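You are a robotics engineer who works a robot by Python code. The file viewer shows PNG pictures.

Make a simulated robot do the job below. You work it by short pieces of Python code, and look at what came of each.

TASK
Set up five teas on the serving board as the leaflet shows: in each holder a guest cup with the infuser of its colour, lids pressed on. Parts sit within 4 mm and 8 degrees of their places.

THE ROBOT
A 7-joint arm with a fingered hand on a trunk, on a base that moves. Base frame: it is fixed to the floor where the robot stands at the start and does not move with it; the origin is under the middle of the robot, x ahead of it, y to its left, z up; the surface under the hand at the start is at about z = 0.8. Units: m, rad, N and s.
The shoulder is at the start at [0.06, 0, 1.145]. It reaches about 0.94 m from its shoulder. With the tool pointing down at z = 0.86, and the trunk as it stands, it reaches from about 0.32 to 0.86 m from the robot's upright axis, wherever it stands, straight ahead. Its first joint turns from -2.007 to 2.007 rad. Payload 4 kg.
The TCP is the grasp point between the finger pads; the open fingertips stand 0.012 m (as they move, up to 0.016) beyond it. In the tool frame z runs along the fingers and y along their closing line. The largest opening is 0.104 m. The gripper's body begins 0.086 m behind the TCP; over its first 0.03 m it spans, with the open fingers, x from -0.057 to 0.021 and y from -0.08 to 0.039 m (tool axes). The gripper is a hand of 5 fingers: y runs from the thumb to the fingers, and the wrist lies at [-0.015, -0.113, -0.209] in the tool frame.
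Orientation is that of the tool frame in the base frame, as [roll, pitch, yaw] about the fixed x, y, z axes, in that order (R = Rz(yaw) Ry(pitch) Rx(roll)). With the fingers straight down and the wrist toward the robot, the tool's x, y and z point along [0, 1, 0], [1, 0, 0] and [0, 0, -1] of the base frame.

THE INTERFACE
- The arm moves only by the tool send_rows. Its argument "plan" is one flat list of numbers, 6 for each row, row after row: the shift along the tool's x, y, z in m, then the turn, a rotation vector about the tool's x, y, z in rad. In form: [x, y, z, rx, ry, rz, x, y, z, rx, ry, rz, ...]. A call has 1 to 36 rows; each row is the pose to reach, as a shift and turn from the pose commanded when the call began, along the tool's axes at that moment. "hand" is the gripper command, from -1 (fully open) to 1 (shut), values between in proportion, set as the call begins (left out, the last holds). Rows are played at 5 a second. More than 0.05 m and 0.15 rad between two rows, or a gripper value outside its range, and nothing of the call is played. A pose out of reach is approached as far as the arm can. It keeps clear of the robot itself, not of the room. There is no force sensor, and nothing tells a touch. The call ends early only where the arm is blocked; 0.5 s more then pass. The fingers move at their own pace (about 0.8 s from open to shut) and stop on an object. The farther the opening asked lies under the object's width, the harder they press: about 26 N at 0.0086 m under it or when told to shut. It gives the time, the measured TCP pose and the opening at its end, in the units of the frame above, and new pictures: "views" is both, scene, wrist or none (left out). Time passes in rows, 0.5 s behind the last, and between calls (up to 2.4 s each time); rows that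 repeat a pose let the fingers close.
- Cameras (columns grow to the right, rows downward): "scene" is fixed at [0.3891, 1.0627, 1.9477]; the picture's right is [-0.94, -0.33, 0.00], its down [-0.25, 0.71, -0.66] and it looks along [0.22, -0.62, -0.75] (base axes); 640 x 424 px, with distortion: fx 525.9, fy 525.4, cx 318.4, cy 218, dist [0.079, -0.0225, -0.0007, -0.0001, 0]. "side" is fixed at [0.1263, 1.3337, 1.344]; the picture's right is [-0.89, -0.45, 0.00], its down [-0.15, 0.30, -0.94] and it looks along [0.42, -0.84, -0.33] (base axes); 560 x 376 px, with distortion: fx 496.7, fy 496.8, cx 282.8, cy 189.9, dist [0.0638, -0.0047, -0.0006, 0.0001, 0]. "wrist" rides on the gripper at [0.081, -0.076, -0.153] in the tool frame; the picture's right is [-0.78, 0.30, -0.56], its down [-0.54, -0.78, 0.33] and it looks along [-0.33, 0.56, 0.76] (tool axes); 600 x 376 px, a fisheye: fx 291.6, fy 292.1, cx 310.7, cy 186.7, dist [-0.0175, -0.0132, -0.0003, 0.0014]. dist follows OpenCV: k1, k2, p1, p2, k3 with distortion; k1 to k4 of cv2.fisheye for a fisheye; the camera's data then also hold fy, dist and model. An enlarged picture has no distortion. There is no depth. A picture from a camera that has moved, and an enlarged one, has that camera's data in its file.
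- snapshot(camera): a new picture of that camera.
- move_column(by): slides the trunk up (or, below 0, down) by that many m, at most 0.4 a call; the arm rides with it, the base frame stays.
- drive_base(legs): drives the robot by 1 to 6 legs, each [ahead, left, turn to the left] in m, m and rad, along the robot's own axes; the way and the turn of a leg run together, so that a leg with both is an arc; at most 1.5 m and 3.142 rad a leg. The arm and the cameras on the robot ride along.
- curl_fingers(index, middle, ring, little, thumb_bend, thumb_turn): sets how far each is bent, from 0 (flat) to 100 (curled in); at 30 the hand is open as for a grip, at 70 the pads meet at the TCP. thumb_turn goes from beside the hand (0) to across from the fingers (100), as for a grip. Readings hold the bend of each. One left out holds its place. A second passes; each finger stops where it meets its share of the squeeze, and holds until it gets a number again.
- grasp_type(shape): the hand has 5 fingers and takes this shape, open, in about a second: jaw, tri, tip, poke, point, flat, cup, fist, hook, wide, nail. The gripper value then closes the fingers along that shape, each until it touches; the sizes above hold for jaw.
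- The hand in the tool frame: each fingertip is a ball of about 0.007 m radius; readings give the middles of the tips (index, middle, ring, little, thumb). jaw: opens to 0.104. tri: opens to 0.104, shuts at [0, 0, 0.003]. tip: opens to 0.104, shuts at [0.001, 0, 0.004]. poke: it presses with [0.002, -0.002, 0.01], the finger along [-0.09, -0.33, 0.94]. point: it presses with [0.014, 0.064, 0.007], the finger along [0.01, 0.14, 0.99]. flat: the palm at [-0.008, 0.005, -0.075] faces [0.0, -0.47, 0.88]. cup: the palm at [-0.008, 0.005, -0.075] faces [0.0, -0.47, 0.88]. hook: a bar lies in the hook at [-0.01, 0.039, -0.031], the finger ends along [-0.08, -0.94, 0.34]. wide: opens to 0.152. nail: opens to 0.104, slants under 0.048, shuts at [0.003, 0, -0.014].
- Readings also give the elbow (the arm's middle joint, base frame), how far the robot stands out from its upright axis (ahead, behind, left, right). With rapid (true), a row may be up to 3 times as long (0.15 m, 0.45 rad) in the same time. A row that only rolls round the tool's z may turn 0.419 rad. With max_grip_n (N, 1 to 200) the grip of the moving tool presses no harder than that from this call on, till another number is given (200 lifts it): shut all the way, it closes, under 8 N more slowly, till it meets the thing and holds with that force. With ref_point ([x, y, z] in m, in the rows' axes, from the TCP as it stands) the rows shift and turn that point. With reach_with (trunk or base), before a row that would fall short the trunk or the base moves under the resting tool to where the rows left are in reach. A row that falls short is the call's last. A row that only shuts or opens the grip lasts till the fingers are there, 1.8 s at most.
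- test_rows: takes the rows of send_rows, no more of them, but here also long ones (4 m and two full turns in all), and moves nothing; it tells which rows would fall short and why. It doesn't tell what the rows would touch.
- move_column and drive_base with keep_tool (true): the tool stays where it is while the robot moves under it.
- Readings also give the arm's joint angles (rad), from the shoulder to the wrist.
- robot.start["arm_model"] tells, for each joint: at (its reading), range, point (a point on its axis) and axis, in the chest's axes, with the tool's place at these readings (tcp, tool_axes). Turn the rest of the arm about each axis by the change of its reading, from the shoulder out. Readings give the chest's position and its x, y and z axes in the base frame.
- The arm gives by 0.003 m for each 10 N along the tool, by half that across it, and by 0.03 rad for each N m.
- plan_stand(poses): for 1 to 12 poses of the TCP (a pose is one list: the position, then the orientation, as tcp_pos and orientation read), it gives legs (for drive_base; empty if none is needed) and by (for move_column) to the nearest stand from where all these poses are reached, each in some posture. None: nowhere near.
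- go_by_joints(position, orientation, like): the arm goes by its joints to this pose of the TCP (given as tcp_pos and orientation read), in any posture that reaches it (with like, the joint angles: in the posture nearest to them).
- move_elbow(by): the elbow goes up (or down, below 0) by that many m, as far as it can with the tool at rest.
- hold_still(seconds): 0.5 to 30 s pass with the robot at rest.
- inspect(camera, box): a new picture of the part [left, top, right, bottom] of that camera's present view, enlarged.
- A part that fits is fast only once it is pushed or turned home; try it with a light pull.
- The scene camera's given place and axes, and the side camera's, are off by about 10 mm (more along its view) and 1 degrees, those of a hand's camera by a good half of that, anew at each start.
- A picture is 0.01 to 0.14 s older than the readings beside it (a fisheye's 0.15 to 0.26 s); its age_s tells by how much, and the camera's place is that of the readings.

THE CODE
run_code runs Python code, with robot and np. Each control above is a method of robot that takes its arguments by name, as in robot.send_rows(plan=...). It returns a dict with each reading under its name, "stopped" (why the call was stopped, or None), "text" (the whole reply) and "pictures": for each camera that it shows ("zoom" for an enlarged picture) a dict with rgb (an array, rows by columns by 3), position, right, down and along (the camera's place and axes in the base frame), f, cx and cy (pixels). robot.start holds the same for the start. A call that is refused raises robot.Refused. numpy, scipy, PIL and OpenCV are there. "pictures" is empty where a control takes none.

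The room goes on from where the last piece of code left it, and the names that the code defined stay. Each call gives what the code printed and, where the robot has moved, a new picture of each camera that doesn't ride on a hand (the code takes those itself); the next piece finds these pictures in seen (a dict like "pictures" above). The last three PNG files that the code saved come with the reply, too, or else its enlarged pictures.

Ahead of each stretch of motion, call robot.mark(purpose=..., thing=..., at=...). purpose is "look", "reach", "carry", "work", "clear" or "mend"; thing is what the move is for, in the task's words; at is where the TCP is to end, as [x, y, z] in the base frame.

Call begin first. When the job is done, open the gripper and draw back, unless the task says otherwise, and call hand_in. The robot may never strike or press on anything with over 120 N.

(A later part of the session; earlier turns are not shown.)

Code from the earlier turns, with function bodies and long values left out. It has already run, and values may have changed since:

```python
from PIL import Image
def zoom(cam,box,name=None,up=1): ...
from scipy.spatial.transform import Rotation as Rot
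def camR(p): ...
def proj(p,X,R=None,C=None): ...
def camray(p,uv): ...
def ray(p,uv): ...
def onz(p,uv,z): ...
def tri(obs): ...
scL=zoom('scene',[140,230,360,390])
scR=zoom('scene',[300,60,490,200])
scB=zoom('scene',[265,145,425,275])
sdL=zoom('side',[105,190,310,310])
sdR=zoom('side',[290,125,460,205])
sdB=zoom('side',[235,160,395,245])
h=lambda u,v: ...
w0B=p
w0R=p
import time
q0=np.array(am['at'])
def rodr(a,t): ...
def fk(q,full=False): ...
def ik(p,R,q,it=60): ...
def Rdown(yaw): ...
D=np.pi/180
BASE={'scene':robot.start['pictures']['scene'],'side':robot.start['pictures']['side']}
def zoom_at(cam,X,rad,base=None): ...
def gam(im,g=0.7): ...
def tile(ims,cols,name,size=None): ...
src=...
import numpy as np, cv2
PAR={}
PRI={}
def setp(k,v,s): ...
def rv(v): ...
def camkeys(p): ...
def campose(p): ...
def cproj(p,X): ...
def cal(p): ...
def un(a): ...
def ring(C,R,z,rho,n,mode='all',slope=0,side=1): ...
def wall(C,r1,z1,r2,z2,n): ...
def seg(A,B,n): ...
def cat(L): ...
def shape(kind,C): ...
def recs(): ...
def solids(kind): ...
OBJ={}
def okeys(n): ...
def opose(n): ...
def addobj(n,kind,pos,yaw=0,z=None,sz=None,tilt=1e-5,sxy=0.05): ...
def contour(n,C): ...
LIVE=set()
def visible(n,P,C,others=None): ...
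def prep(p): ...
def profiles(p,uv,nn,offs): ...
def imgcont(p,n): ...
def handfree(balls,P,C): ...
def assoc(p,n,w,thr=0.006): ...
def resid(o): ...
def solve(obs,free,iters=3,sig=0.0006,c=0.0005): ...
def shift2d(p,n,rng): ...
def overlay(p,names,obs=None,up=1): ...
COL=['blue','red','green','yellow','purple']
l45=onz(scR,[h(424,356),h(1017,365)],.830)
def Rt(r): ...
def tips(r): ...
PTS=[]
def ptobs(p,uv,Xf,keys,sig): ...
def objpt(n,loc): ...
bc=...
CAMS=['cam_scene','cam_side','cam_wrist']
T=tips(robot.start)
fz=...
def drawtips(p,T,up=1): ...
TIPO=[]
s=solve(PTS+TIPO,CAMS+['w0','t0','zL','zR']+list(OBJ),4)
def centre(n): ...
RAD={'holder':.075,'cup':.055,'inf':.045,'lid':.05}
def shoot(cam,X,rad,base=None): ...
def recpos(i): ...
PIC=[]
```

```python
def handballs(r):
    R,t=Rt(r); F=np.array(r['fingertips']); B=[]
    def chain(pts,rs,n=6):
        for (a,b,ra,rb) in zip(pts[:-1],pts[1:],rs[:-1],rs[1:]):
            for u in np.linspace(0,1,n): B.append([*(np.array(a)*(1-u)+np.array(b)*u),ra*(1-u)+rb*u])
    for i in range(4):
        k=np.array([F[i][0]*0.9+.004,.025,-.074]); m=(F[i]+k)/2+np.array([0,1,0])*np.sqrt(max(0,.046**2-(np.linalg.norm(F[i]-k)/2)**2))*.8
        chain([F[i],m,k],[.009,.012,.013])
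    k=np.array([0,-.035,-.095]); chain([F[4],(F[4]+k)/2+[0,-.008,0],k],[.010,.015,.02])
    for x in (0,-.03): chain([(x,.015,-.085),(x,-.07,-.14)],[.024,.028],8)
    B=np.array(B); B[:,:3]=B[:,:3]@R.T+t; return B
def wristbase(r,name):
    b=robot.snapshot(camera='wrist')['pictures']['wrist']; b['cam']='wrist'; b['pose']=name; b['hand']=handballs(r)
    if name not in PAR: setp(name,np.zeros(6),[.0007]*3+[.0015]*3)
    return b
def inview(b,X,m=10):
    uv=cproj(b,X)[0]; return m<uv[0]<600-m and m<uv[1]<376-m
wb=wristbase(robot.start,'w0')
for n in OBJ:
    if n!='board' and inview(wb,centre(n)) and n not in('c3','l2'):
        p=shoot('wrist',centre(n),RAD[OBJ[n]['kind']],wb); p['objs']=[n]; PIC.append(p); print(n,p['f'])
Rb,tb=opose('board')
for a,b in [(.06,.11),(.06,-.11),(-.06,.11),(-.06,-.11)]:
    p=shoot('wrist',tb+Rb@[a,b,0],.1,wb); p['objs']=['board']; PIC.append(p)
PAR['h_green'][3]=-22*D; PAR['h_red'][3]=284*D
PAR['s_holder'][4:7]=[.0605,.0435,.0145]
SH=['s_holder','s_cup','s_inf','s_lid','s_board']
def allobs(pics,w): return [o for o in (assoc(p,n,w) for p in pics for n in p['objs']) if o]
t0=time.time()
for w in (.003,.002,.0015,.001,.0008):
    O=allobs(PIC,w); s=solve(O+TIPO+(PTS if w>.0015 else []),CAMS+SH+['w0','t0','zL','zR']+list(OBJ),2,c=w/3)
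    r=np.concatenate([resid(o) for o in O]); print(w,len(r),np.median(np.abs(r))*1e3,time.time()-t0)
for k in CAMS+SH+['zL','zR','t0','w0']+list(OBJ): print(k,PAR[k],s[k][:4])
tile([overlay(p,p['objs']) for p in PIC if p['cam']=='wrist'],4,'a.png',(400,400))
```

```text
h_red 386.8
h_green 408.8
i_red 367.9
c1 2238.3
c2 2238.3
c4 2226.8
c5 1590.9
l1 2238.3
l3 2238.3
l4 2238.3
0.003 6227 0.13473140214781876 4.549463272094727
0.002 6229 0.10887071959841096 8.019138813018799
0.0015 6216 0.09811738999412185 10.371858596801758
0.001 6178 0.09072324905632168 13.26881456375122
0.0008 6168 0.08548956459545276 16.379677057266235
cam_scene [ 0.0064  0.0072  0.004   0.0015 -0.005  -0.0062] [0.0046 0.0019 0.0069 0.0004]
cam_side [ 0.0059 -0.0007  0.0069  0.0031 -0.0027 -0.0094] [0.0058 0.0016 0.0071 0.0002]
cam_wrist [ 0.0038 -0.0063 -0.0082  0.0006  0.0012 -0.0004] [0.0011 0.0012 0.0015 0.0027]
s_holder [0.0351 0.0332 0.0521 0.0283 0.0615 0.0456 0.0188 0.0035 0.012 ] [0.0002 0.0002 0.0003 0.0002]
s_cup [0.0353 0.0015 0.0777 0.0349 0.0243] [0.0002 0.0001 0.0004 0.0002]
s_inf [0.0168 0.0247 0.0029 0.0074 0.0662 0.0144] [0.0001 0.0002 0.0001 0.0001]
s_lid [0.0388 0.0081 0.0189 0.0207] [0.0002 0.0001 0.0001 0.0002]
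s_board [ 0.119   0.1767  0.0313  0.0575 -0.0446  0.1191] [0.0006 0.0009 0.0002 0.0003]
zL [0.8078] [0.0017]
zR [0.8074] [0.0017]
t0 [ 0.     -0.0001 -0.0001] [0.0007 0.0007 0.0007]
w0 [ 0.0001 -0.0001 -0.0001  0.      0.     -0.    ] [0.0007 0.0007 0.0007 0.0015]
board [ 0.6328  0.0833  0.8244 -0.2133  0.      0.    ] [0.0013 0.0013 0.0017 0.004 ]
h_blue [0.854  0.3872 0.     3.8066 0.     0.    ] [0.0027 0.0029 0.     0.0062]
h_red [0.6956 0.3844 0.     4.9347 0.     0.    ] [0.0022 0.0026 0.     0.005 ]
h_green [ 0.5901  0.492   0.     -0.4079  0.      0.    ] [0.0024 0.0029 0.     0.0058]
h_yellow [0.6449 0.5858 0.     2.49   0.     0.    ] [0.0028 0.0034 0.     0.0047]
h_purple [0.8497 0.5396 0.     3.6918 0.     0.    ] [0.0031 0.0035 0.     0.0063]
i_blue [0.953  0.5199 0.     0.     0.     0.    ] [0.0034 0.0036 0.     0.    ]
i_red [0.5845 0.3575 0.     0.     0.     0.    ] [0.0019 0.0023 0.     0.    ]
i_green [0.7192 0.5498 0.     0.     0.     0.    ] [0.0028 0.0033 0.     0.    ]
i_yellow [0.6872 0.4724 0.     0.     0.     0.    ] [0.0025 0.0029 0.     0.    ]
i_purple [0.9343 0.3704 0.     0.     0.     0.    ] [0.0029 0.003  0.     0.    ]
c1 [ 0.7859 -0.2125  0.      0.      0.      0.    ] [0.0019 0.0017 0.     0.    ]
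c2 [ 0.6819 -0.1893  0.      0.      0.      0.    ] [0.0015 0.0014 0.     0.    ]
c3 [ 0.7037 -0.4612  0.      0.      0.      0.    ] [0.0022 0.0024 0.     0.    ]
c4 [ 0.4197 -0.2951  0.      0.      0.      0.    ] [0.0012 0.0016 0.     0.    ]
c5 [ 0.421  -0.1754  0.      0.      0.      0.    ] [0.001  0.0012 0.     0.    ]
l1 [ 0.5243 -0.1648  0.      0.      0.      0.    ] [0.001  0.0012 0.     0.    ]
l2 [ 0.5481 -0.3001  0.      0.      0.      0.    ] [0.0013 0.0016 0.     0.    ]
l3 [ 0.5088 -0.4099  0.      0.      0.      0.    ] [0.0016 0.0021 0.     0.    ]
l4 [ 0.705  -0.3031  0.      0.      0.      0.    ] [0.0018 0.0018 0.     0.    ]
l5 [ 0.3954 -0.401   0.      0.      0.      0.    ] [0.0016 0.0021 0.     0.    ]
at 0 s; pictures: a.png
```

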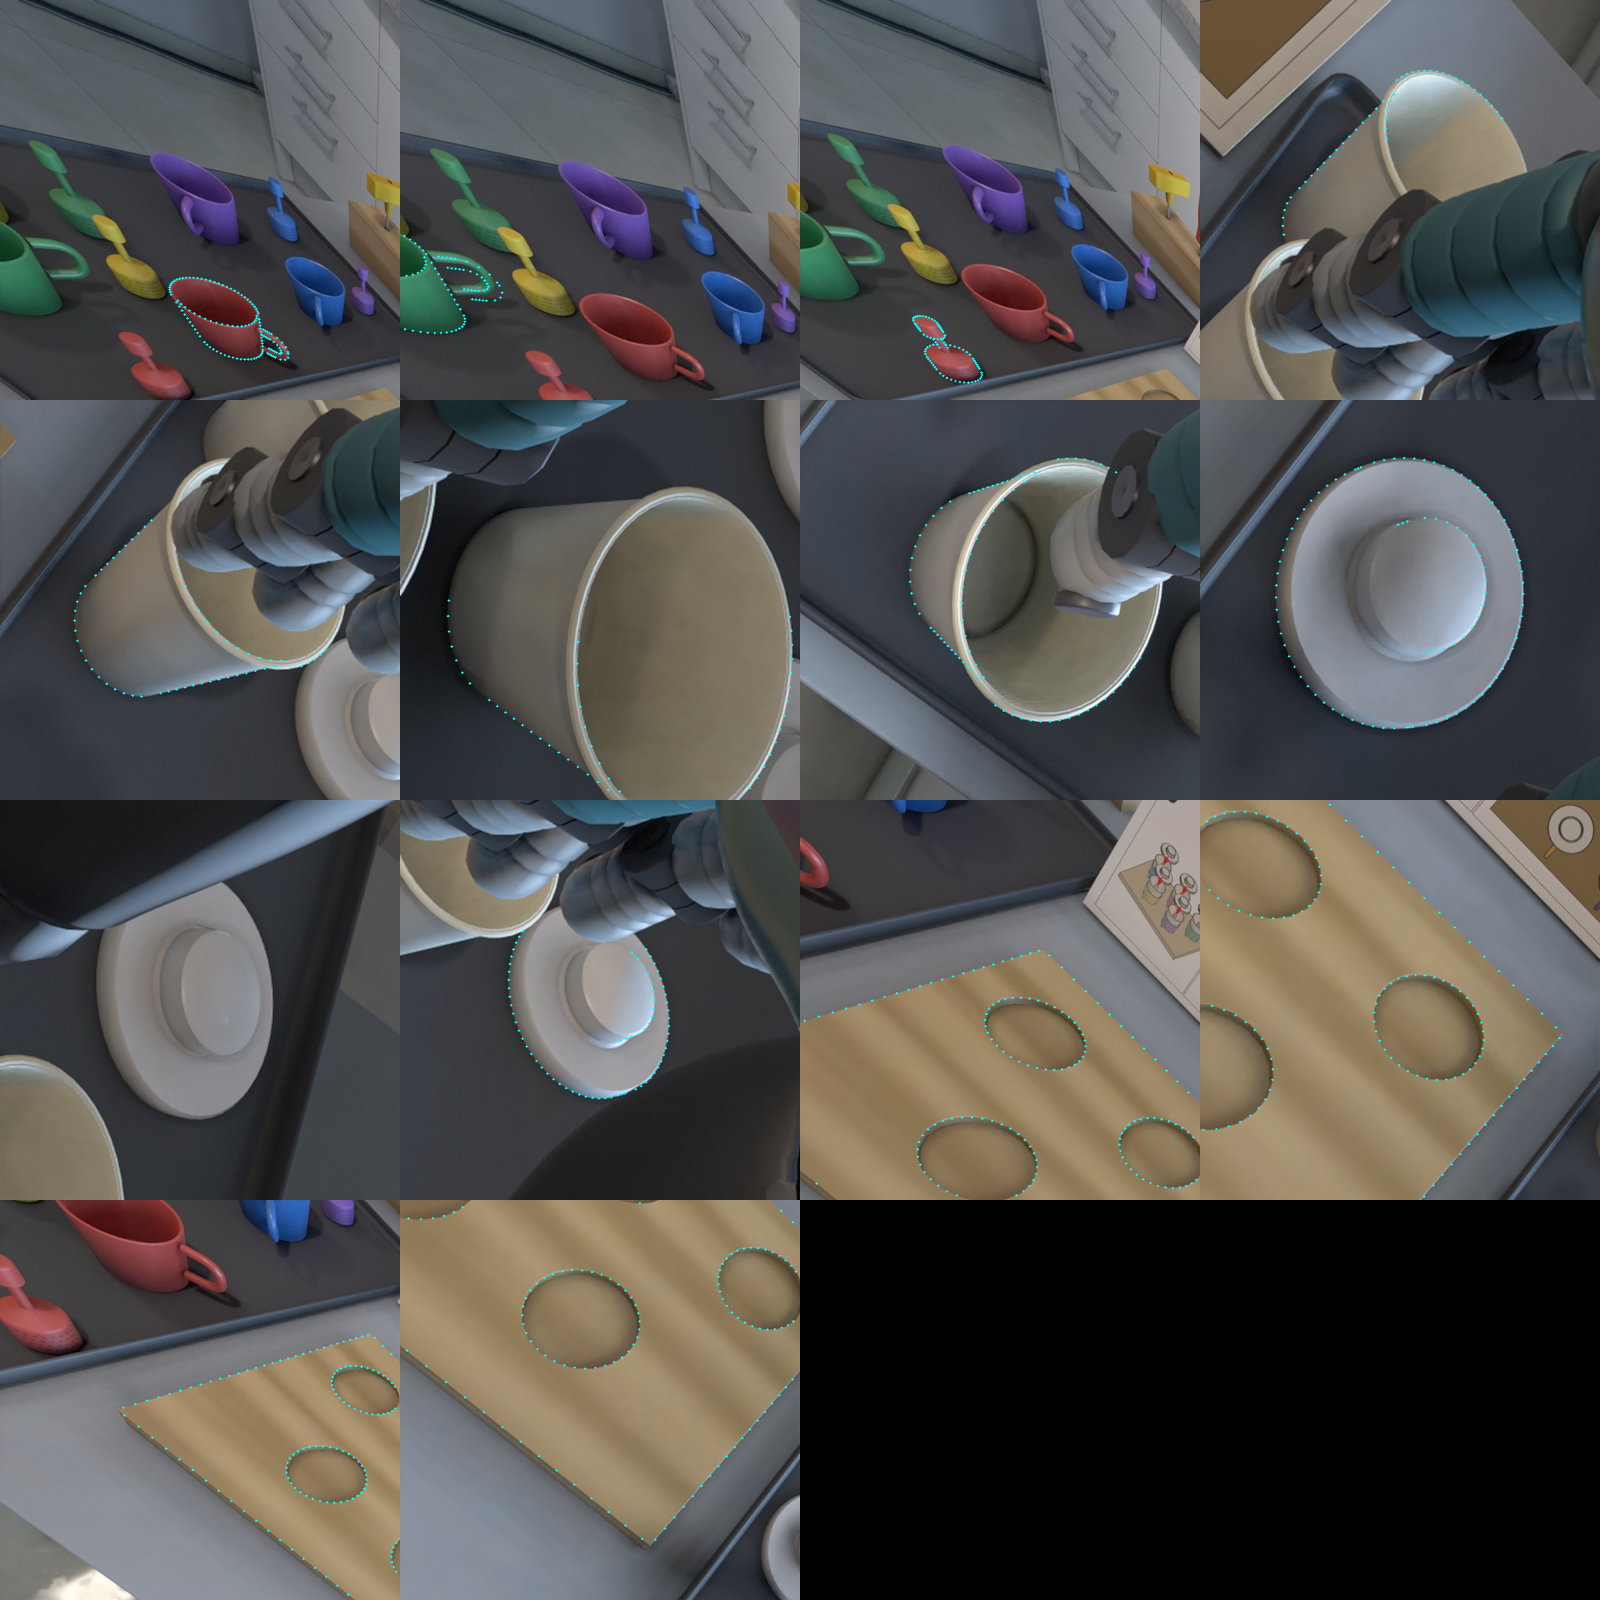

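```python
def score(pics,n):
    S=0;N=0
    for p in pics:
        P,uv,nn,ok,sc=imgcont(p,n); idx=np.where(ok)[0]; idx=idx[idx>=180]
        if len(idx)==0: continue
        pr=profiles(p,uv[idx],nn[idx],np.array([-1.,1.])); S+=np.minimum(np.linalg.norm(pr[:,1]-pr[:,0],axis=1)/2,.05).sum(); N+=len(idx)
    return S/max(N,1)
def yawscan(n,pics,rng=14):
    y0=PAR[n][3]; ys=y0+np.arange(-rng,rng+.1,.5)*D; S=[]
    for y in ys: PAR[n][3]=y; S.append(score(pics,n))
    PAR[n][3]=ys[int(np.argmax(S))]; return (PAR[n][3]-y0)/D,max(S)
PAR['s_holder'][4:9]=[.0608,.0445,.0175,.0035,.012]
for c in COL:
    n='h_'+c; print(n,yawscan(n,[p for p in PIC if n in p['objs']]),PAR[n][3]/D)
for w in (.0015,.001,.0008):
    O=allobs(PIC,w); s=solve(O+TIPO,CAMS+SH+['w0','t0','zL','zR']+list(OBJ),2,c=w/3)
print(PAR['s_holder'],[PAR['h_'+c][3]/D for c in COL])
tile([overlay(p,p['objs']) for p in PIC if p['objs'][0][0]=='h' and p['cam']!='wrist'],4,'a.png',(400,265))
sc=cal(dict(BASE['scene'],cam='scene')); sd=cal(dict(BASE['side'],cam='side'))
TH=PAR['board'][3]; nT=np.array([np.cos(TH),np.sin(TH),0]); uT=np.array([-np.sin(TH),np.cos(TH),0])
def ab(X): X=np.atleast_2d(X); return np.c_[X@nT,X@uT,X[:,2]]
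print('edge',ab(onz(sc,[(483,122),(400,243),(84,299)],.802)))
print('leaflet',[ab(tri([(sc,a),(sd,b)])[0]) for a,b in [((278,62),(270,97)),((183,144),(171,116)),((242,231),(215,212)),((322,146),(303,176))]])
for n in OBJ: print(n,ab(opose(n)[1]),round((PAR[n][3]-TH)/D,1))
print(ab(np.array([recpos(i) for i in range(5)])))
p=shoot('side',recpos(3),.04); Image.fromarray(cv2.resize(overlay(p,['board']),None,fx=2,fy=2)).save('b.png'); print(p['f'],(recpos(3)-cal(p)['position'])@cal(p)['along'],recpos(3)-cal(p)['position'])
```

```text
h_blue (np.float64(2.0000000000000027), np.float32(0.04303601)) 220.1035906550774
h_red (np.float64(0.0), np.float32(0.04569816)) 282.73815124420184
h_green (np.float64(7.499999999999997), np.float32(0.03826397)) -15.870489818284767
h_yellow (np.float64(0.0), np.float32(0.043859128)) 142.66798243090713
h_purple (np.float64(1.5000000000000084), np.float32(0.041077964)) 213.0229750905628
[0.0351 0.0332 0.0522 0.0282 0.0615 0.0457 0.0188 0.0035 0.0124] [np.float64(218.2310692279765), np.float64(282.7486378351652), np.float64(-15.57237460388996), np.float64(142.66725218990126), np.float64(211.65761315708616)]
edge [[ 0.4035 -0.3782  0.802 ]
 [ 0.4187  0.2364  0.802 ]
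 [ 1.0203  0.8043  0.802 ]]
leaflet [array([[0.9534, 0.0056, 1.0639]]), array([[0.9521, 0.4348, 1.0672]]), array([[0.8096, 0.4267, 0.8091]]), array([[0.803 , 0.0094, 0.8093]])]
board [[0.6009 0.2153 0.8244]] 0.0
h_blue [[0.7526 0.5592 0.8077]] 230.5
h_red [[0.5984 0.5229 0.8077]] 295.0
h_green [[0.4725 0.6058 0.8077]] -3.4
h_yellow [[0.5063 0.709  0.8077]] 154.9
h_purple [[0.7162 0.7072 0.8077]] 223.9
i_blue [[0.8212 0.7099 0.8077]] 12.2
i_red [[0.4956 0.4732 0.8077]] 12.2
i_green [[0.5864 0.6896 0.8077]] 12.2
i_yellow [[0.5715 0.6072 0.8077]] 12.2
i_purple [[0.8345 0.5598 0.8077]] 12.2
c1 [[ 0.813  -0.0413  0.8075]] 12.2
c2 [[ 0.7065 -0.0407  0.8075]] 12.2
c3 [[ 0.7854 -0.3018  0.8075]] 12.2
c4 [[ 0.4726 -0.1996  0.8075]] 12.2
c5 [[ 0.4485 -0.0823  0.8075]] 12.2
l1 [[ 0.5473 -0.05    0.8075]] 12.2
l2 [[ 0.5992 -0.1772  0.8075]] 12.2
l3 [[ 0.5841 -0.2929  0.8075]] 12.2
l4 [[ 0.7532 -0.147   0.8075]] 12.2
l5 [[ 0.4713 -0.3082  0.8075]] 12.2
[[0.6584 0.3345 0.8244]
 [0.6584 0.2153 0.8244]
 [0.6584 0.0962 0.8244]
 [0.5562 0.2749 0.8244]
 [0.5562 0.1558 0.8244]]
6430.9 1.3645345171708427 [ 0.4777 -1.1741 -0.5179]
at 0 s; pictures: a.png, b.png
```

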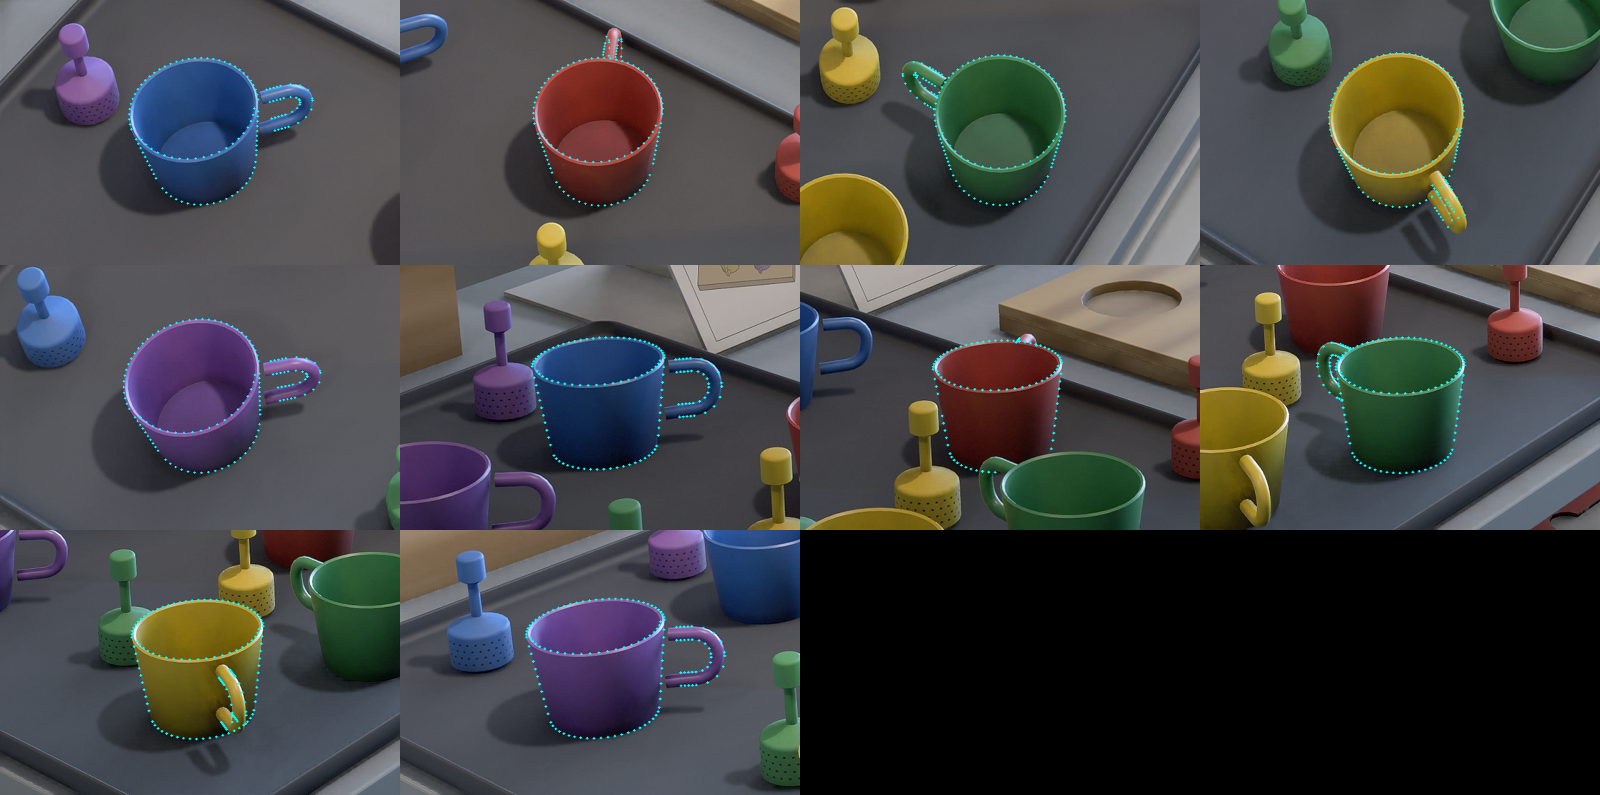

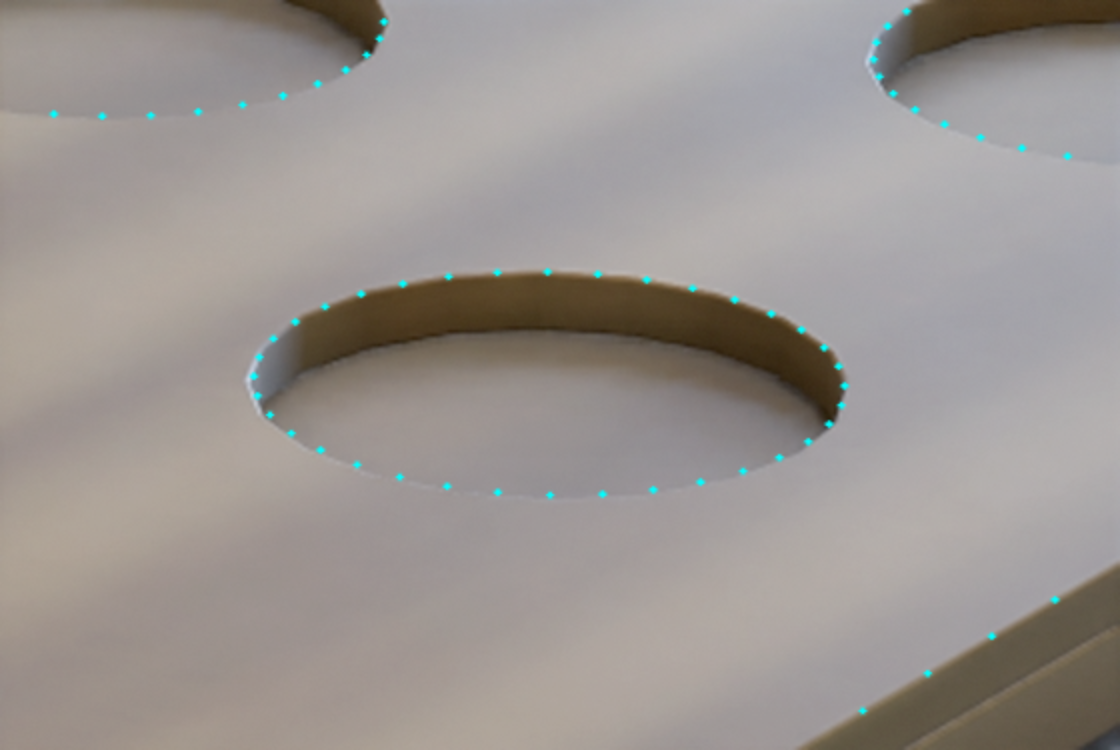

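```python
src2=r'''
def AB(a,b,z=0): return a*nT+b*uT+np.array([0,0,z])
def RD(psi): return Rdown(TH+psi*D)
def psi_of(R): return (np.arctan2(R[1,1],R[0,1])-TH)/D
def grip(o): return float(np.clip(1-2*o/0.104,-1,1))
def fillet(W,rad):
    W=[np.array(w,float) for w in W]; P=[W[0]]; U=[0.]
    def line(a,b,u0,u1):
        n=max(2,int(np.linalg.norm(b-a)/0.001))
        for s in np.linspace(0,1,n)[1:]: P.append(a+(b-a)*s); U.append(u0+(u1-u0)*s)
    cur=W[0];cu=0.
    for i in range(1,len(W)-1):
        a,b,c=W[i-1],W[i],W[i+1]; l1=np.linalg.norm(b-a); l2=np.linalg.norm(c-b)
        r=rad[i-1] if hasattr(rad,'__len__') else (rad,rad)
        r1=min(r[0],l1*(1 if i==1 else .5)); r2=min(r[1],l2*(1 if i==len(W)-2 else .5))
        p=b+(a-b)*r1/max(l1,1e-9); q=b+(c-b)*r2/max(l2,1e-9); line(cur,p,cu,i-r1/max(l1,1e-9)); u0=U[-1]; u1=i+r2/max(l2,1e-9)
        for s in np.linspace(0,1,80)[1:]: P.append((1-s)**2*p+2*s*(1-s)*b+s*s*q); U.append(u0+(u1-u0)*s)
        cur=q;cu=u1
    line(cur,W[-1],cu,len(W)-1)
    return np.array(P),np.array(U)
def path(R0,t0,W,R1,rad=0.05,turn=(0,1),dpsi=None,v=0.045,w=0.135,acc=0.014,vend=None,vstart=None):
    """smooth rows through waypoints W; the turn is spread over the part 'turn' of the way"""
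    P,U=fillet([t0]+list(W),rad); s=np.r_[0,np.cumsum(np.linalg.norm(np.diff(P,axis=0),axis=1))]
    k=np.r_[True,np.diff(s)>1e-9]; P=P[k]; s=s[k]; L=s[-1]
    ss=np.linspace(0,L,800); P=np.c_[[np.interp(ss,s,P[:,j]) for j in range(3)]].T
    a,b=turn; a=a if a>=0 else L+a; b=L if b==1 else (b if b>0 else L+b)
    x=np.clip((ss-a)/(b-a),0,1); e=.15; g=np.clip(np.minimum(x,1-x)/e,0,1); f=np.cumsum(g); f=(f-f[0])/max(f[-1]-f[0],1e-9)
    if dpsi is None: dpsi=(psi_of(R1)-psi_of(R0)+180)%360-180
    rest=Rot.from_matrix(R0.T@rv([0,0,-dpsi*D])@R1).as_rotvec(); ang=np.hypot(dpsi*D,np.linalg.norm(rest))
    dl=np.maximum(np.diff(ss),np.diff(f)*ang*v/w); l=np.r_[0,np.cumsum(dl)]
    V=np.minimum(v,np.sqrt(2*acc*np.minimum(l,l[-1]-l))+1e-4)
    if vend: V=np.minimum(V,np.sqrt(vend[0]**2+2*acc*np.maximum(0,L-ss-vend[1])))
    if vstart: V=np.minimum(V,np.sqrt(vstart[0]**2+2*acc*np.maximum(0,ss-vstart[1])))
    tt=np.r_[0,np.cumsum(dl/((V[1:]+V[:-1])/2))]; n=int(np.ceil(tt[-1])); out=[]
    for T_ in np.linspace(0,tt[-1],n+1)[1:]:
        ff=np.interp(T_,tt,f); out.append((rv([0,0,dpsi*D*ff])@R0@rv(rest*ff),np.array([np.interp(T_,tt,P[:,j]) for j in range(3)])))
    return out
def torows(R0,t0,poses): return [float(x) for R,t in poses for x in np.r_[R0.T@(t-t0),Rot.from_matrix(R0.T@R).as_rotvec()]]
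def show(r):
    R,t=Rt(r); print('t',r['time_s'],'stopped',r['stopped'],'tcp ab',ab(t)[0],'psi %.1f'%psi_of(R),'tilt',(R[:2,2]/D).round(2),'open',r['opening'],'bend',r['bend'],'q',r['joint angles'])
'''
open('mov.py','w').write(src2); exec(src2)
stand=AB(.07,.42); Rs=rv([0,0,TH])
def chk(seq,stand,q):
    prev=None
    for name,X,psi in seq:
        if prev is None: prev=(X,psi)
        worst=0
        for u in np.linspace(0,1,15):
            Xi=prev[0]*(1-u)+X*u; ps=prev[1]*(1-u)+psi*u
            q,e=ik(Rs.T@(Xi-stand)-[0,0,1.145],Rs.T@RD(ps),q); worst=max(worst,e)
        prev=(X,psi); print(name,psi,round(worst,4),q.round(2),'elbow',(fk(q,True)[2][3]+[0,0,1.145]).round(2))
HP=lambda c:opose('h_'+c)[1]+[0,0,.035]; RP=lambda c:recpos(COL.index(c))+[0,0,.03]
chk([('red',HP('red'),55),('->',RP('red'),-60),('green',HP('green'),92),('->',RP('green'),-85),('blue',HP('blue'),-20),('->',RP('blue'),-70),('purple',HP('purple'),-10),('->',RP('purple'),-54),('yellow',HP('yellow'),20),('->',RP('yellow'),45)],stand,q0)
```

```text
red 55 0.0 [ 0.63  1.12  0.82  1.83 -0.76  0.16 -0.5 ] elbow [ 0.31 -0.19  1.3 ]
-> -60 0.0001 [-0.32  1.14 -0.8   1.63  0.73  0.23  0.4 ] elbow [0.36 0.1  1.29]
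green 92 0.0001 [ 0.68  1.33  1.09  1.99 -1.04  0.47 -0.74] elbow [ 0.32 -0.21  1.23]
-> -85 0.0001 [-0.18  1.39 -1.07  1.32  0.76  0.61  0.78] elbow [0.4  0.06 1.21]
blue -20 0.0 [-0.75  1.23 -0.74  1.35  0.65  0.29  0.37] elbow [0.3  0.22 1.26]
-> -70 0.0 [-0.73  1.32 -1.07  1.62  0.77  0.55  0.86] elbow [0.31 0.23 1.23]
purple -10 0.0 [-1.    1.28 -0.81  1.27  0.63  0.37  0.49] elbow [0.24 0.28 1.24]
-> -54 0.0 [ 0.16  0.86 -0.39  1.92  0.37 -0.16  0.23] elbow [ 0.32 -0.04  1.37]
yellow 20 0.0 [-0.81  0.82 -0.12  2.01  0.5  -0.32 -0.11] elbow [0.23 0.19 1.38]
-> 45 0.0001 [ 0.75  0.87  0.2   1.8  -2.17 -0.59  0.88] elbow [ 0.26 -0.18  1.37]
at 0 s; pictures: none, as the robot has not moved
```

```python
LOG=[]
def keep(r):
    global cur
    cur=r; LOG.append({k:v for k,v in r.items() if k not in('pictures','text')}); show(r); return r
def leg(dx,dy,th):
    V=np.eye(2) if abs(th)<1e-6 else np.array([[np.sin(th),-(1-np.cos(th))],[1-np.cos(th),np.sin(th)]])/th
    return [*map(float,np.linalg.solve(V,[dx,dy])),float(th)]
robot.mark(purpose='reach',thing='red holder',at=[float(x) for x in HP('red')])
r=keep(robot.drive_base(legs=[leg(stand[0],stand[1],TH)]))
print(r['text'])
r=keep(robot.grasp_type(shape='tri'))
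print(r['fingertips'])
```

```text
t 2.9 stopped None tcp ab [0.5409 0.342  1.0729] psi 0.3 tilt [-0.15  0.03] open 0.1037 bend [30.0, 30.0, 30.0, 30.0, 30.0, 97.0] q [1.408, 0.243, 1.196, 2.115, -0.159, 0.312, -0.162]
time_s: 2.9
tcp_pos: [0.601, 0.2197, 1.0729]
orientation: [-3.139, 0.0, 1.362]
opening: 0.1037
shape: jaw
bend: [30.0, 30.0, 30.0, 30.0, 30.0, 97.0]
fingertips: [[0.0058, 0.058, 0.003], [-0.0113, 0.0596, 0.0035], [-0.0274, 0.059, -0.0002], [-0.0436, 0.0564, -0.0192], [-0.0001, -0.0592, 0.0016]]
joint angles: [1.408, 0.243, 1.196, 2.115, -0.159, 0.312, -0.162]
elbow: [0.2106, 0.3053, 1.4851]
trunk travel left (down, up): [-0.725, 0.265]
robot x, y, heading: [0.1549, 0.4011, -0.21]
stands out: [0.549, 0.276, 0.276, 0.276]
chest position: [0.1573, 0.4019, 1.1449]
chest axes: [[0.978, -0.2085, -0.0008], [0.2085, 0.978, -0.0003], [0.0008, 0.0001, 1.0]]
t 3.8 stopped None tcp ab [0.5407 0.342  1.0729] psi 0.3 tilt [-0.15  0.03] open 0.1018 bend [31.0, 30.0, 92.0, 92.0, 30.0, 97.0] q [1.41, 0.243, 1.196, 2.115, -0.159, 0.312, -0.162]
[[0.0089, 0.0578, 0.0031], [-0.0088, 0.0585, 0.0042], [-0.0261, -0.0065, -0.0504], [-0.0381, -0.0082, -0.0548], [-0.0001, -0.0592, 0.0016]]
at 4 s; pictures: scene, side
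```

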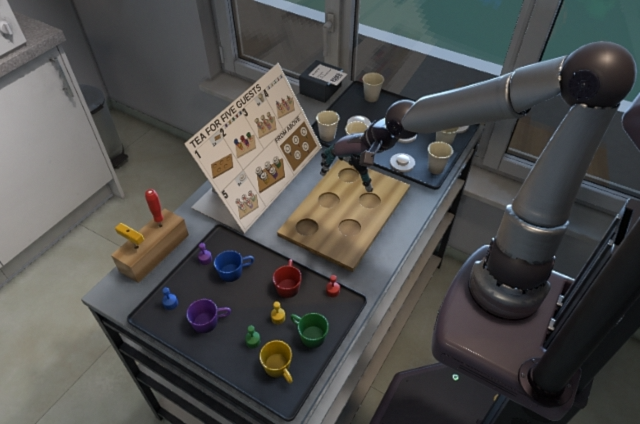

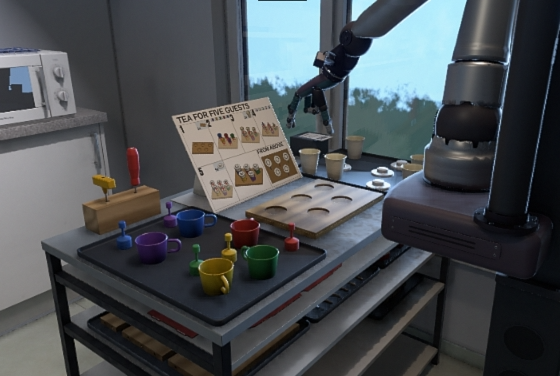

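```python
NW=[0]
def wristpics(names,board=True,maxang=62):
    NW[0]+=1; nm='w%d'%NW[0]; wb=wristbase(cur,nm); out=[]; R,C=campose(wb); WB[nm]=(wb,cur)
    def okv(X): return inview(wb,X) and un(X-C)@R[2]>np.cos(maxang*D)
    for n in names:
        if okv(centre(n)) :
            p=shoot('wrist',centre(n),RAD[OBJ[n]['kind']]*1.1,wb); p['objs']=[n]; out.append(p)
    if board:
        Rb,tb=opose('board')
        for a,b in [(.06,.11),(.06,-.11),(-.06,.11),(-.06,-.11)]:
            if okv(tb+Rb@[a,b,0]): p=shoot('wrist',tb+Rb@[a,b,0],.1,wb); p['objs']=['board']; out.append(p)
    for p in out: p['objs']=[n for n in p['objs'] if imgcont(p,n)[3].sum()>15]
    return nm,[p for p in out if p['objs']]
WB={}
nm,P1=wristpics([n for n in OBJ if n!='board'])
print([(p['objs'],p['f']) for p in P1])
PRI[nm]=(np.zeros(6),np.array([.003]*3+[.005]*3))
for w in (.005,.003,.0015,.001): s=solve(allobs(P1,w),[nm],2,c=w/3)
print(PAR[nm],s[nm])
T=tips(cur); tcp=Rt(cur)[1]
a=shoot('side',tcp+[0,0,.035],.075); b=shoot('scene',tcp+[0,0,.035],.075); c=shoot('wrist',tcp+[0,0,.02],.08,WB[nm][0])
tile([drawtips(p,T) for p in (a,b,c)],3,'a.png')
tile([overlay(p,p['objs']) for p in P1],5,'b.png',(300,300))
```

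```text
[(['h_blue'], 1102.0), (['h_red'], 870.7), (['h_green'], 255.2), (['h_purple'], 597.4), (['i_blue'], 1465.2), (['i_red'], 1177.0), (['i_green'], 743.1), (['i_yellow'], 1032.0), (['i_purple'], 2189.2), (['l1'], 2138.7), (['board'], 1257.9), (['board'], 1439.2), (['board'], 960.2), (['board'], 1245.9)]
[0.0017 0.0005 0.0003 0.0004 0.0003 0.    ] [0.0002 0.0002 0.0001 0.0004 0.0005 0.0002]
at 4 s; pictures: a.png, b.png
```

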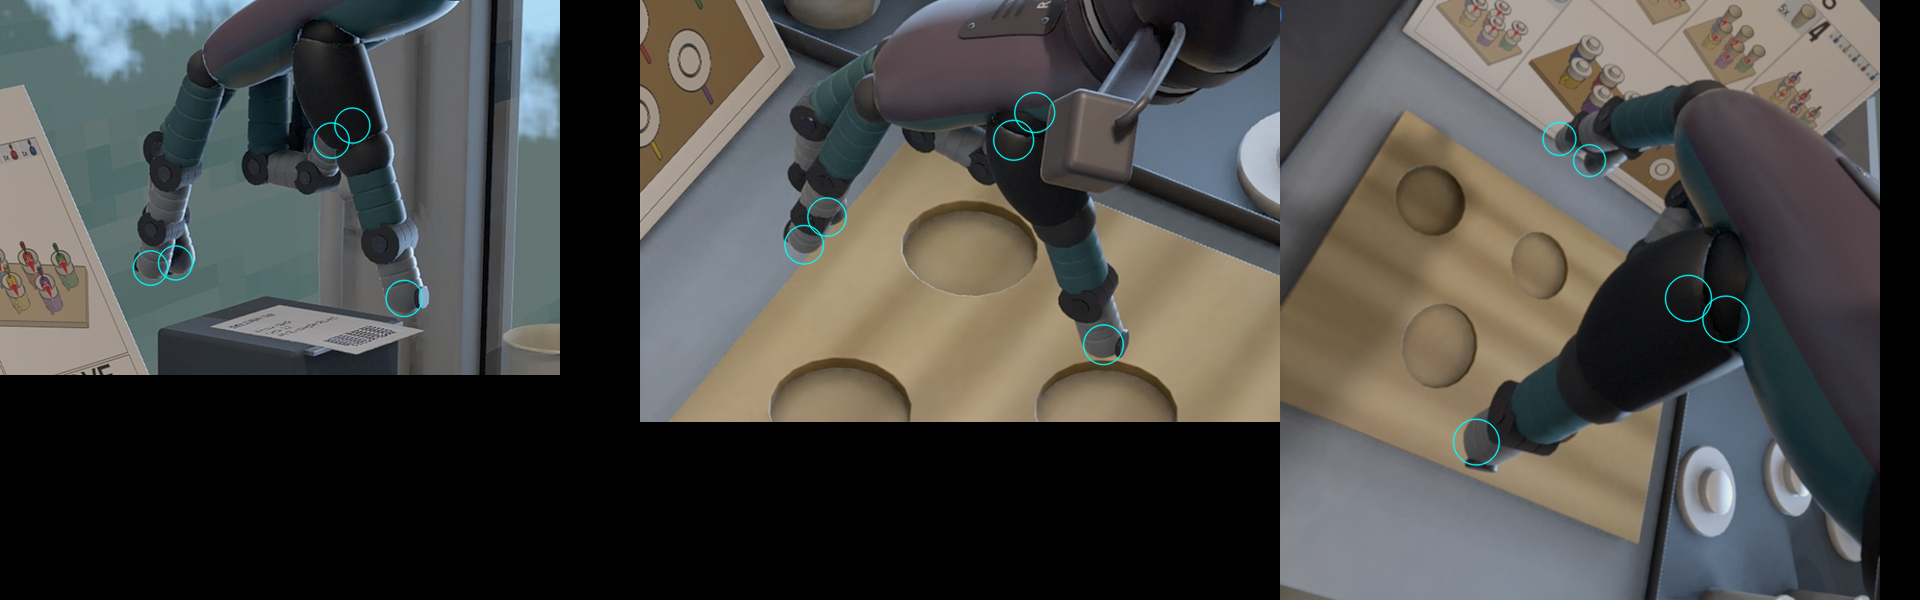

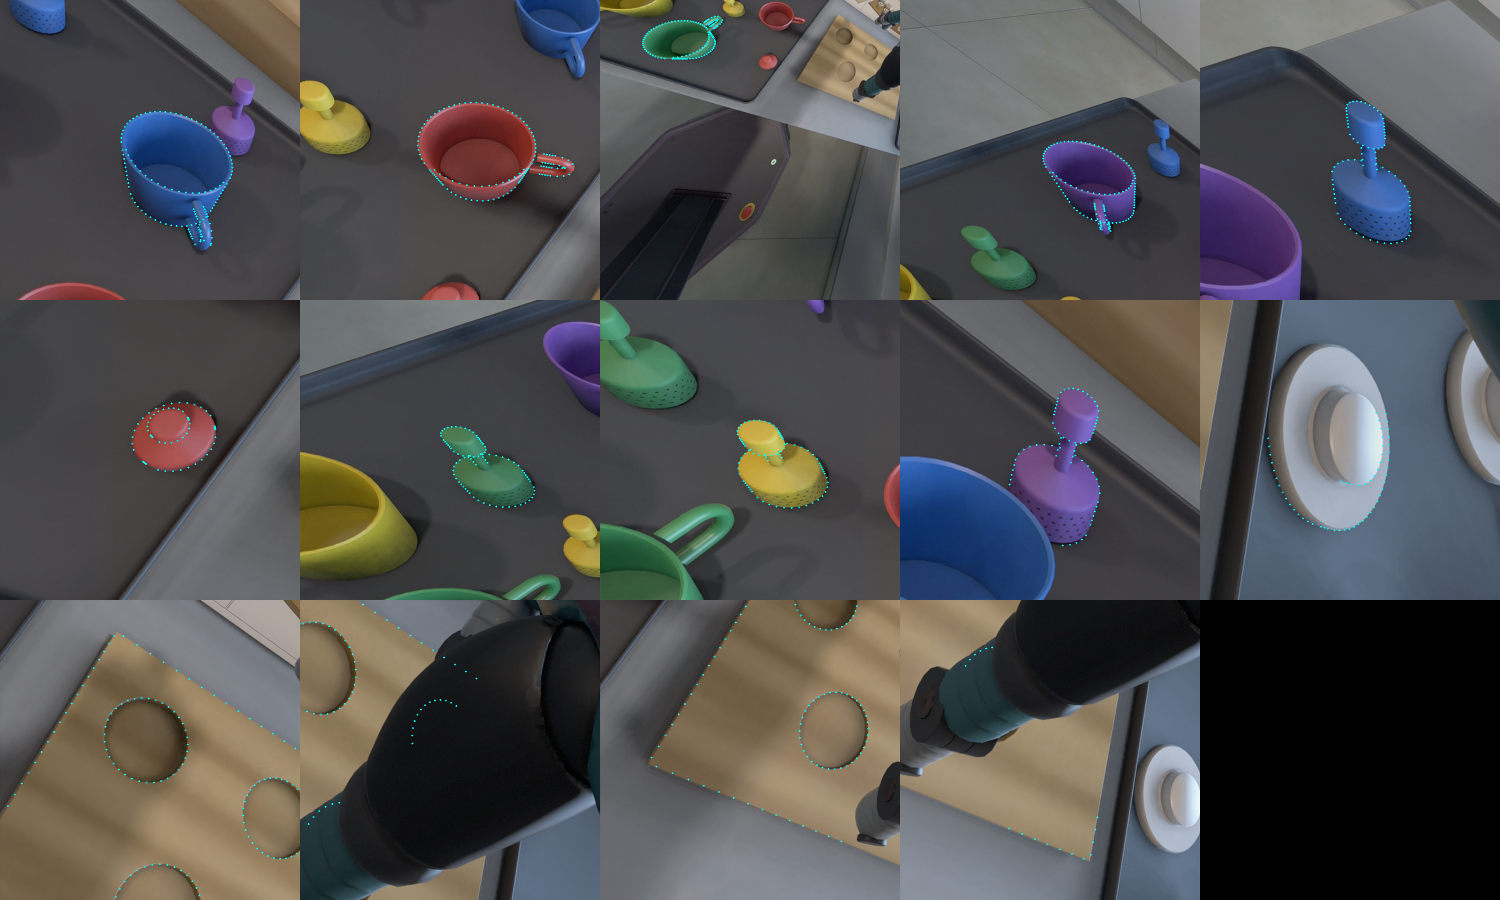

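```python
def handballs(r):
    R,t=Rt(r); F=np.array(r['fingertips']); B=[]
    def chain(pts,rs,n=6):
        for (a,b,ra,rb) in zip(pts[:-1],pts[1:],rs[:-1],rs[1:]):
            for u in np.linspace(0,1,n): B.append([*(np.array(a)*(1-u)+np.array(b)*u),ra*(1-u)+rb*u])
    for i in range(4):
        k=np.array([F[i][0]*0.9,.033,-.072])
        if F[i][2]<-.035: chain([F[i],(F[i][0],.004,-.036),(F[i][0],.026,-.036),k],[.009,.01,.011,.013]); continue
        m=(F[i]+k)/2+np.array([0,.004+.25*(.058-F[i][1]),.003]); chain([F[i],m,k],[.009,.012,.013])
    k=np.array([0.003,-.024,-.092]); chain([F[4],F[4]*.45+k*.55+[0,-.002-.1*(.059+F[4][1]),0],k],[.010,.016,.021])
    for x in (0,-.03): chain([(x,.02,-.085),(x,-.07,-.14)],[.021,.026],8)
    B=np.array(B); B[:,:3]=B[:,:3]@R.T+t; return B
for nm_,(wb,rr) in WB.items():
    wb['hand']=handballs(rr)
for p in P1: p['hand']=WB[nm][0]['hand']
PRI[nm]=(np.zeros(6),np.array([.0007]*3+[.0015]*3)); PIC+=P1
POSES=['w0','t0',nm]; STAT=list(OBJ)
def bigfit(ws=(.001,.0008)):
    for w in ws:
        O=allobs(PIC,w); s=solve(O+TIPO,CAMS+SH+POSES+['zL','zR']+STAT,2,c=w/3)
    for k in CAMS+['zL','zR','board']+POSES[-3:]: print(k,PAR[k],s[k][:4])
bigfit()
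def run(poses,hand=None,R0=None,t0=None,**kw):
    if R0 is None: R0,t0=Rt(cur)
    a=dict(plan=torows(R0,t0,poses),**kw)
    if hand is not None: a['hand']=hand
    r=keep(robot.send_rows(**a)); Rm,tm=Rt(r); print('  rows',len(poses),'err mm',((tm-poses[-1][1])*1e3).round(1),'rot',(Rot.from_matrix(Rm@poses[-1][0].T).as_rotvec()/D).round(2)); return r
R0,t0=Rt(cur); X=opose('h_red')[1]
ps=path(R0,t0,[[X[0],X[1],.97],[X[0],X[1],.892]],RD(55),rad=[(.15,.06)],turn=(0,-.03))
print(robot.test_rows(plan=torows(R0,t0,ps))['text'])
run(ps,grip(.09))
print(cur['fingertips'])
```

```text
cam_scene [ 0.0064  0.0085 -0.0008  0.0013 -0.0044 -0.0054] [0.003  0.0013 0.0038 0.0004]
cam_side [ 0.0061  0.0005  0.0018  0.003  -0.0019 -0.009 ] [0.0037 0.0011 0.004  0.0002]
cam_wrist [ 0.0042 -0.0063 -0.0088  0.0003  0.0015  0.0005] [0.001  0.0011 0.0013 0.0018]
zL [0.8066] [0.0012]
zR [0.8064] [0.0012]
board [ 0.6333  0.0838  0.8233 -0.2123  0.      0.    ] [0.0009 0.0011 0.0012 0.0025]
w0 [-0.0002 -0.0002 -0.     -0.0001 -0.      0.    ] [0.0006 0.0006 0.0006 0.0011]
t0 [ 0.0001 -0.0001 -0.0001] [0.0007 0.0007 0.0007]
w1 [ 0.0003  0.     -0.0001  0.0001  0.0001 -0.    ] [0.0006 0.0006 0.0006 0.0011]
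every row is in reach
fingertips at the last pose, as now bent (base frame): [[0.732, 0.431, 0.889], [0.745, 0.418, 0.888], [0.708, 0.361, 0.942], [0.714, 0.351, 0.948], [0.653, 0.345, 0.89]]
t 7.5 stopped None tcp ab [0.5972 0.5238 0.889 ] psi 55.0 tilt [0.19 0.02] open 0.089 bend [35.0, 36.0, 95.0, 96.0, 36.0, 98.0] q [0.702, 1.014, 0.906, 1.868, -0.637, 0.236, -0.574]
  rows 12 err mm [-1.5 -0.5 -3. ] rot [ 0.02 -0.19 -0.02]
[[0.0089, 0.0519, 0.0037], [-0.0091, 0.0516, 0.0042], [-0.0247, -0.0067, -0.0554], [-0.0367, -0.0082, -0.0616], [-0.0002, -0.053, 0.0027]]
at 7 s; pictures: scene, side
```

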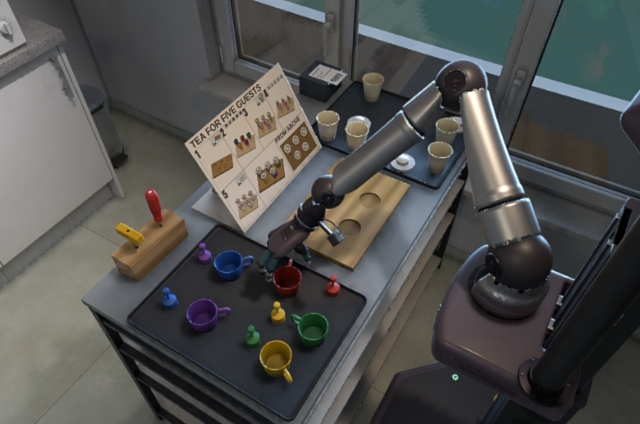

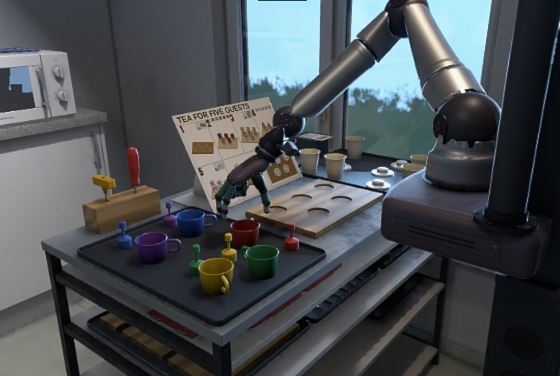

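```python
near=lambda X,d=.3:[n for n in LIVE if n!='board' and np.linalg.norm(opose(n)[1][:2]-X[:2])<d]
nm,P2=wristpics(near(Rt(cur)[1]))
for k,(wb,rr) in WB.items():
    R,t=Rt(rr); print(k,R.T@(wb['position']-t),Rot.from_matrix(camR(wb)@R).as_rotvec())
PRI[nm]=(np.zeros(6),np.array([.003]*3+[.005]*3))
for w in (.004,.002,.001): s=solve(allobs(P2,w),[nm],2,c=w/3)
print(PAR[nm],s[nm])
T=tips(cur); tcp=Rt(cur)[1]
a=shoot('side',tcp+[0,0,-.01],.075); b=shoot('scene',tcp+[0,0,-.01],.075); c=shoot('wrist',tcp+[0,0,-.02],.08,WB[nm][0])
tile([drawtips(p,T) for p in (a,b,c)],3,'a.png')
tile([overlay(p,p['objs']) for p in P2],5,'b.png',(300,300))
```

```text
w1 [ 0.0808 -0.076  -0.1516] [ 0.6777 -0.6727 -2.5088]
w2 [ 0.0815 -0.0772 -0.1542] [ 0.6734 -0.6724 -2.5105]
[ 0.0011  0.0007  0.0001  0.0002 -0.0007  0.0009] [0.0001 0.0002 0.0001 0.0007 0.0005 0.0005]
at 7 s; pictures: a.png, b.png
```

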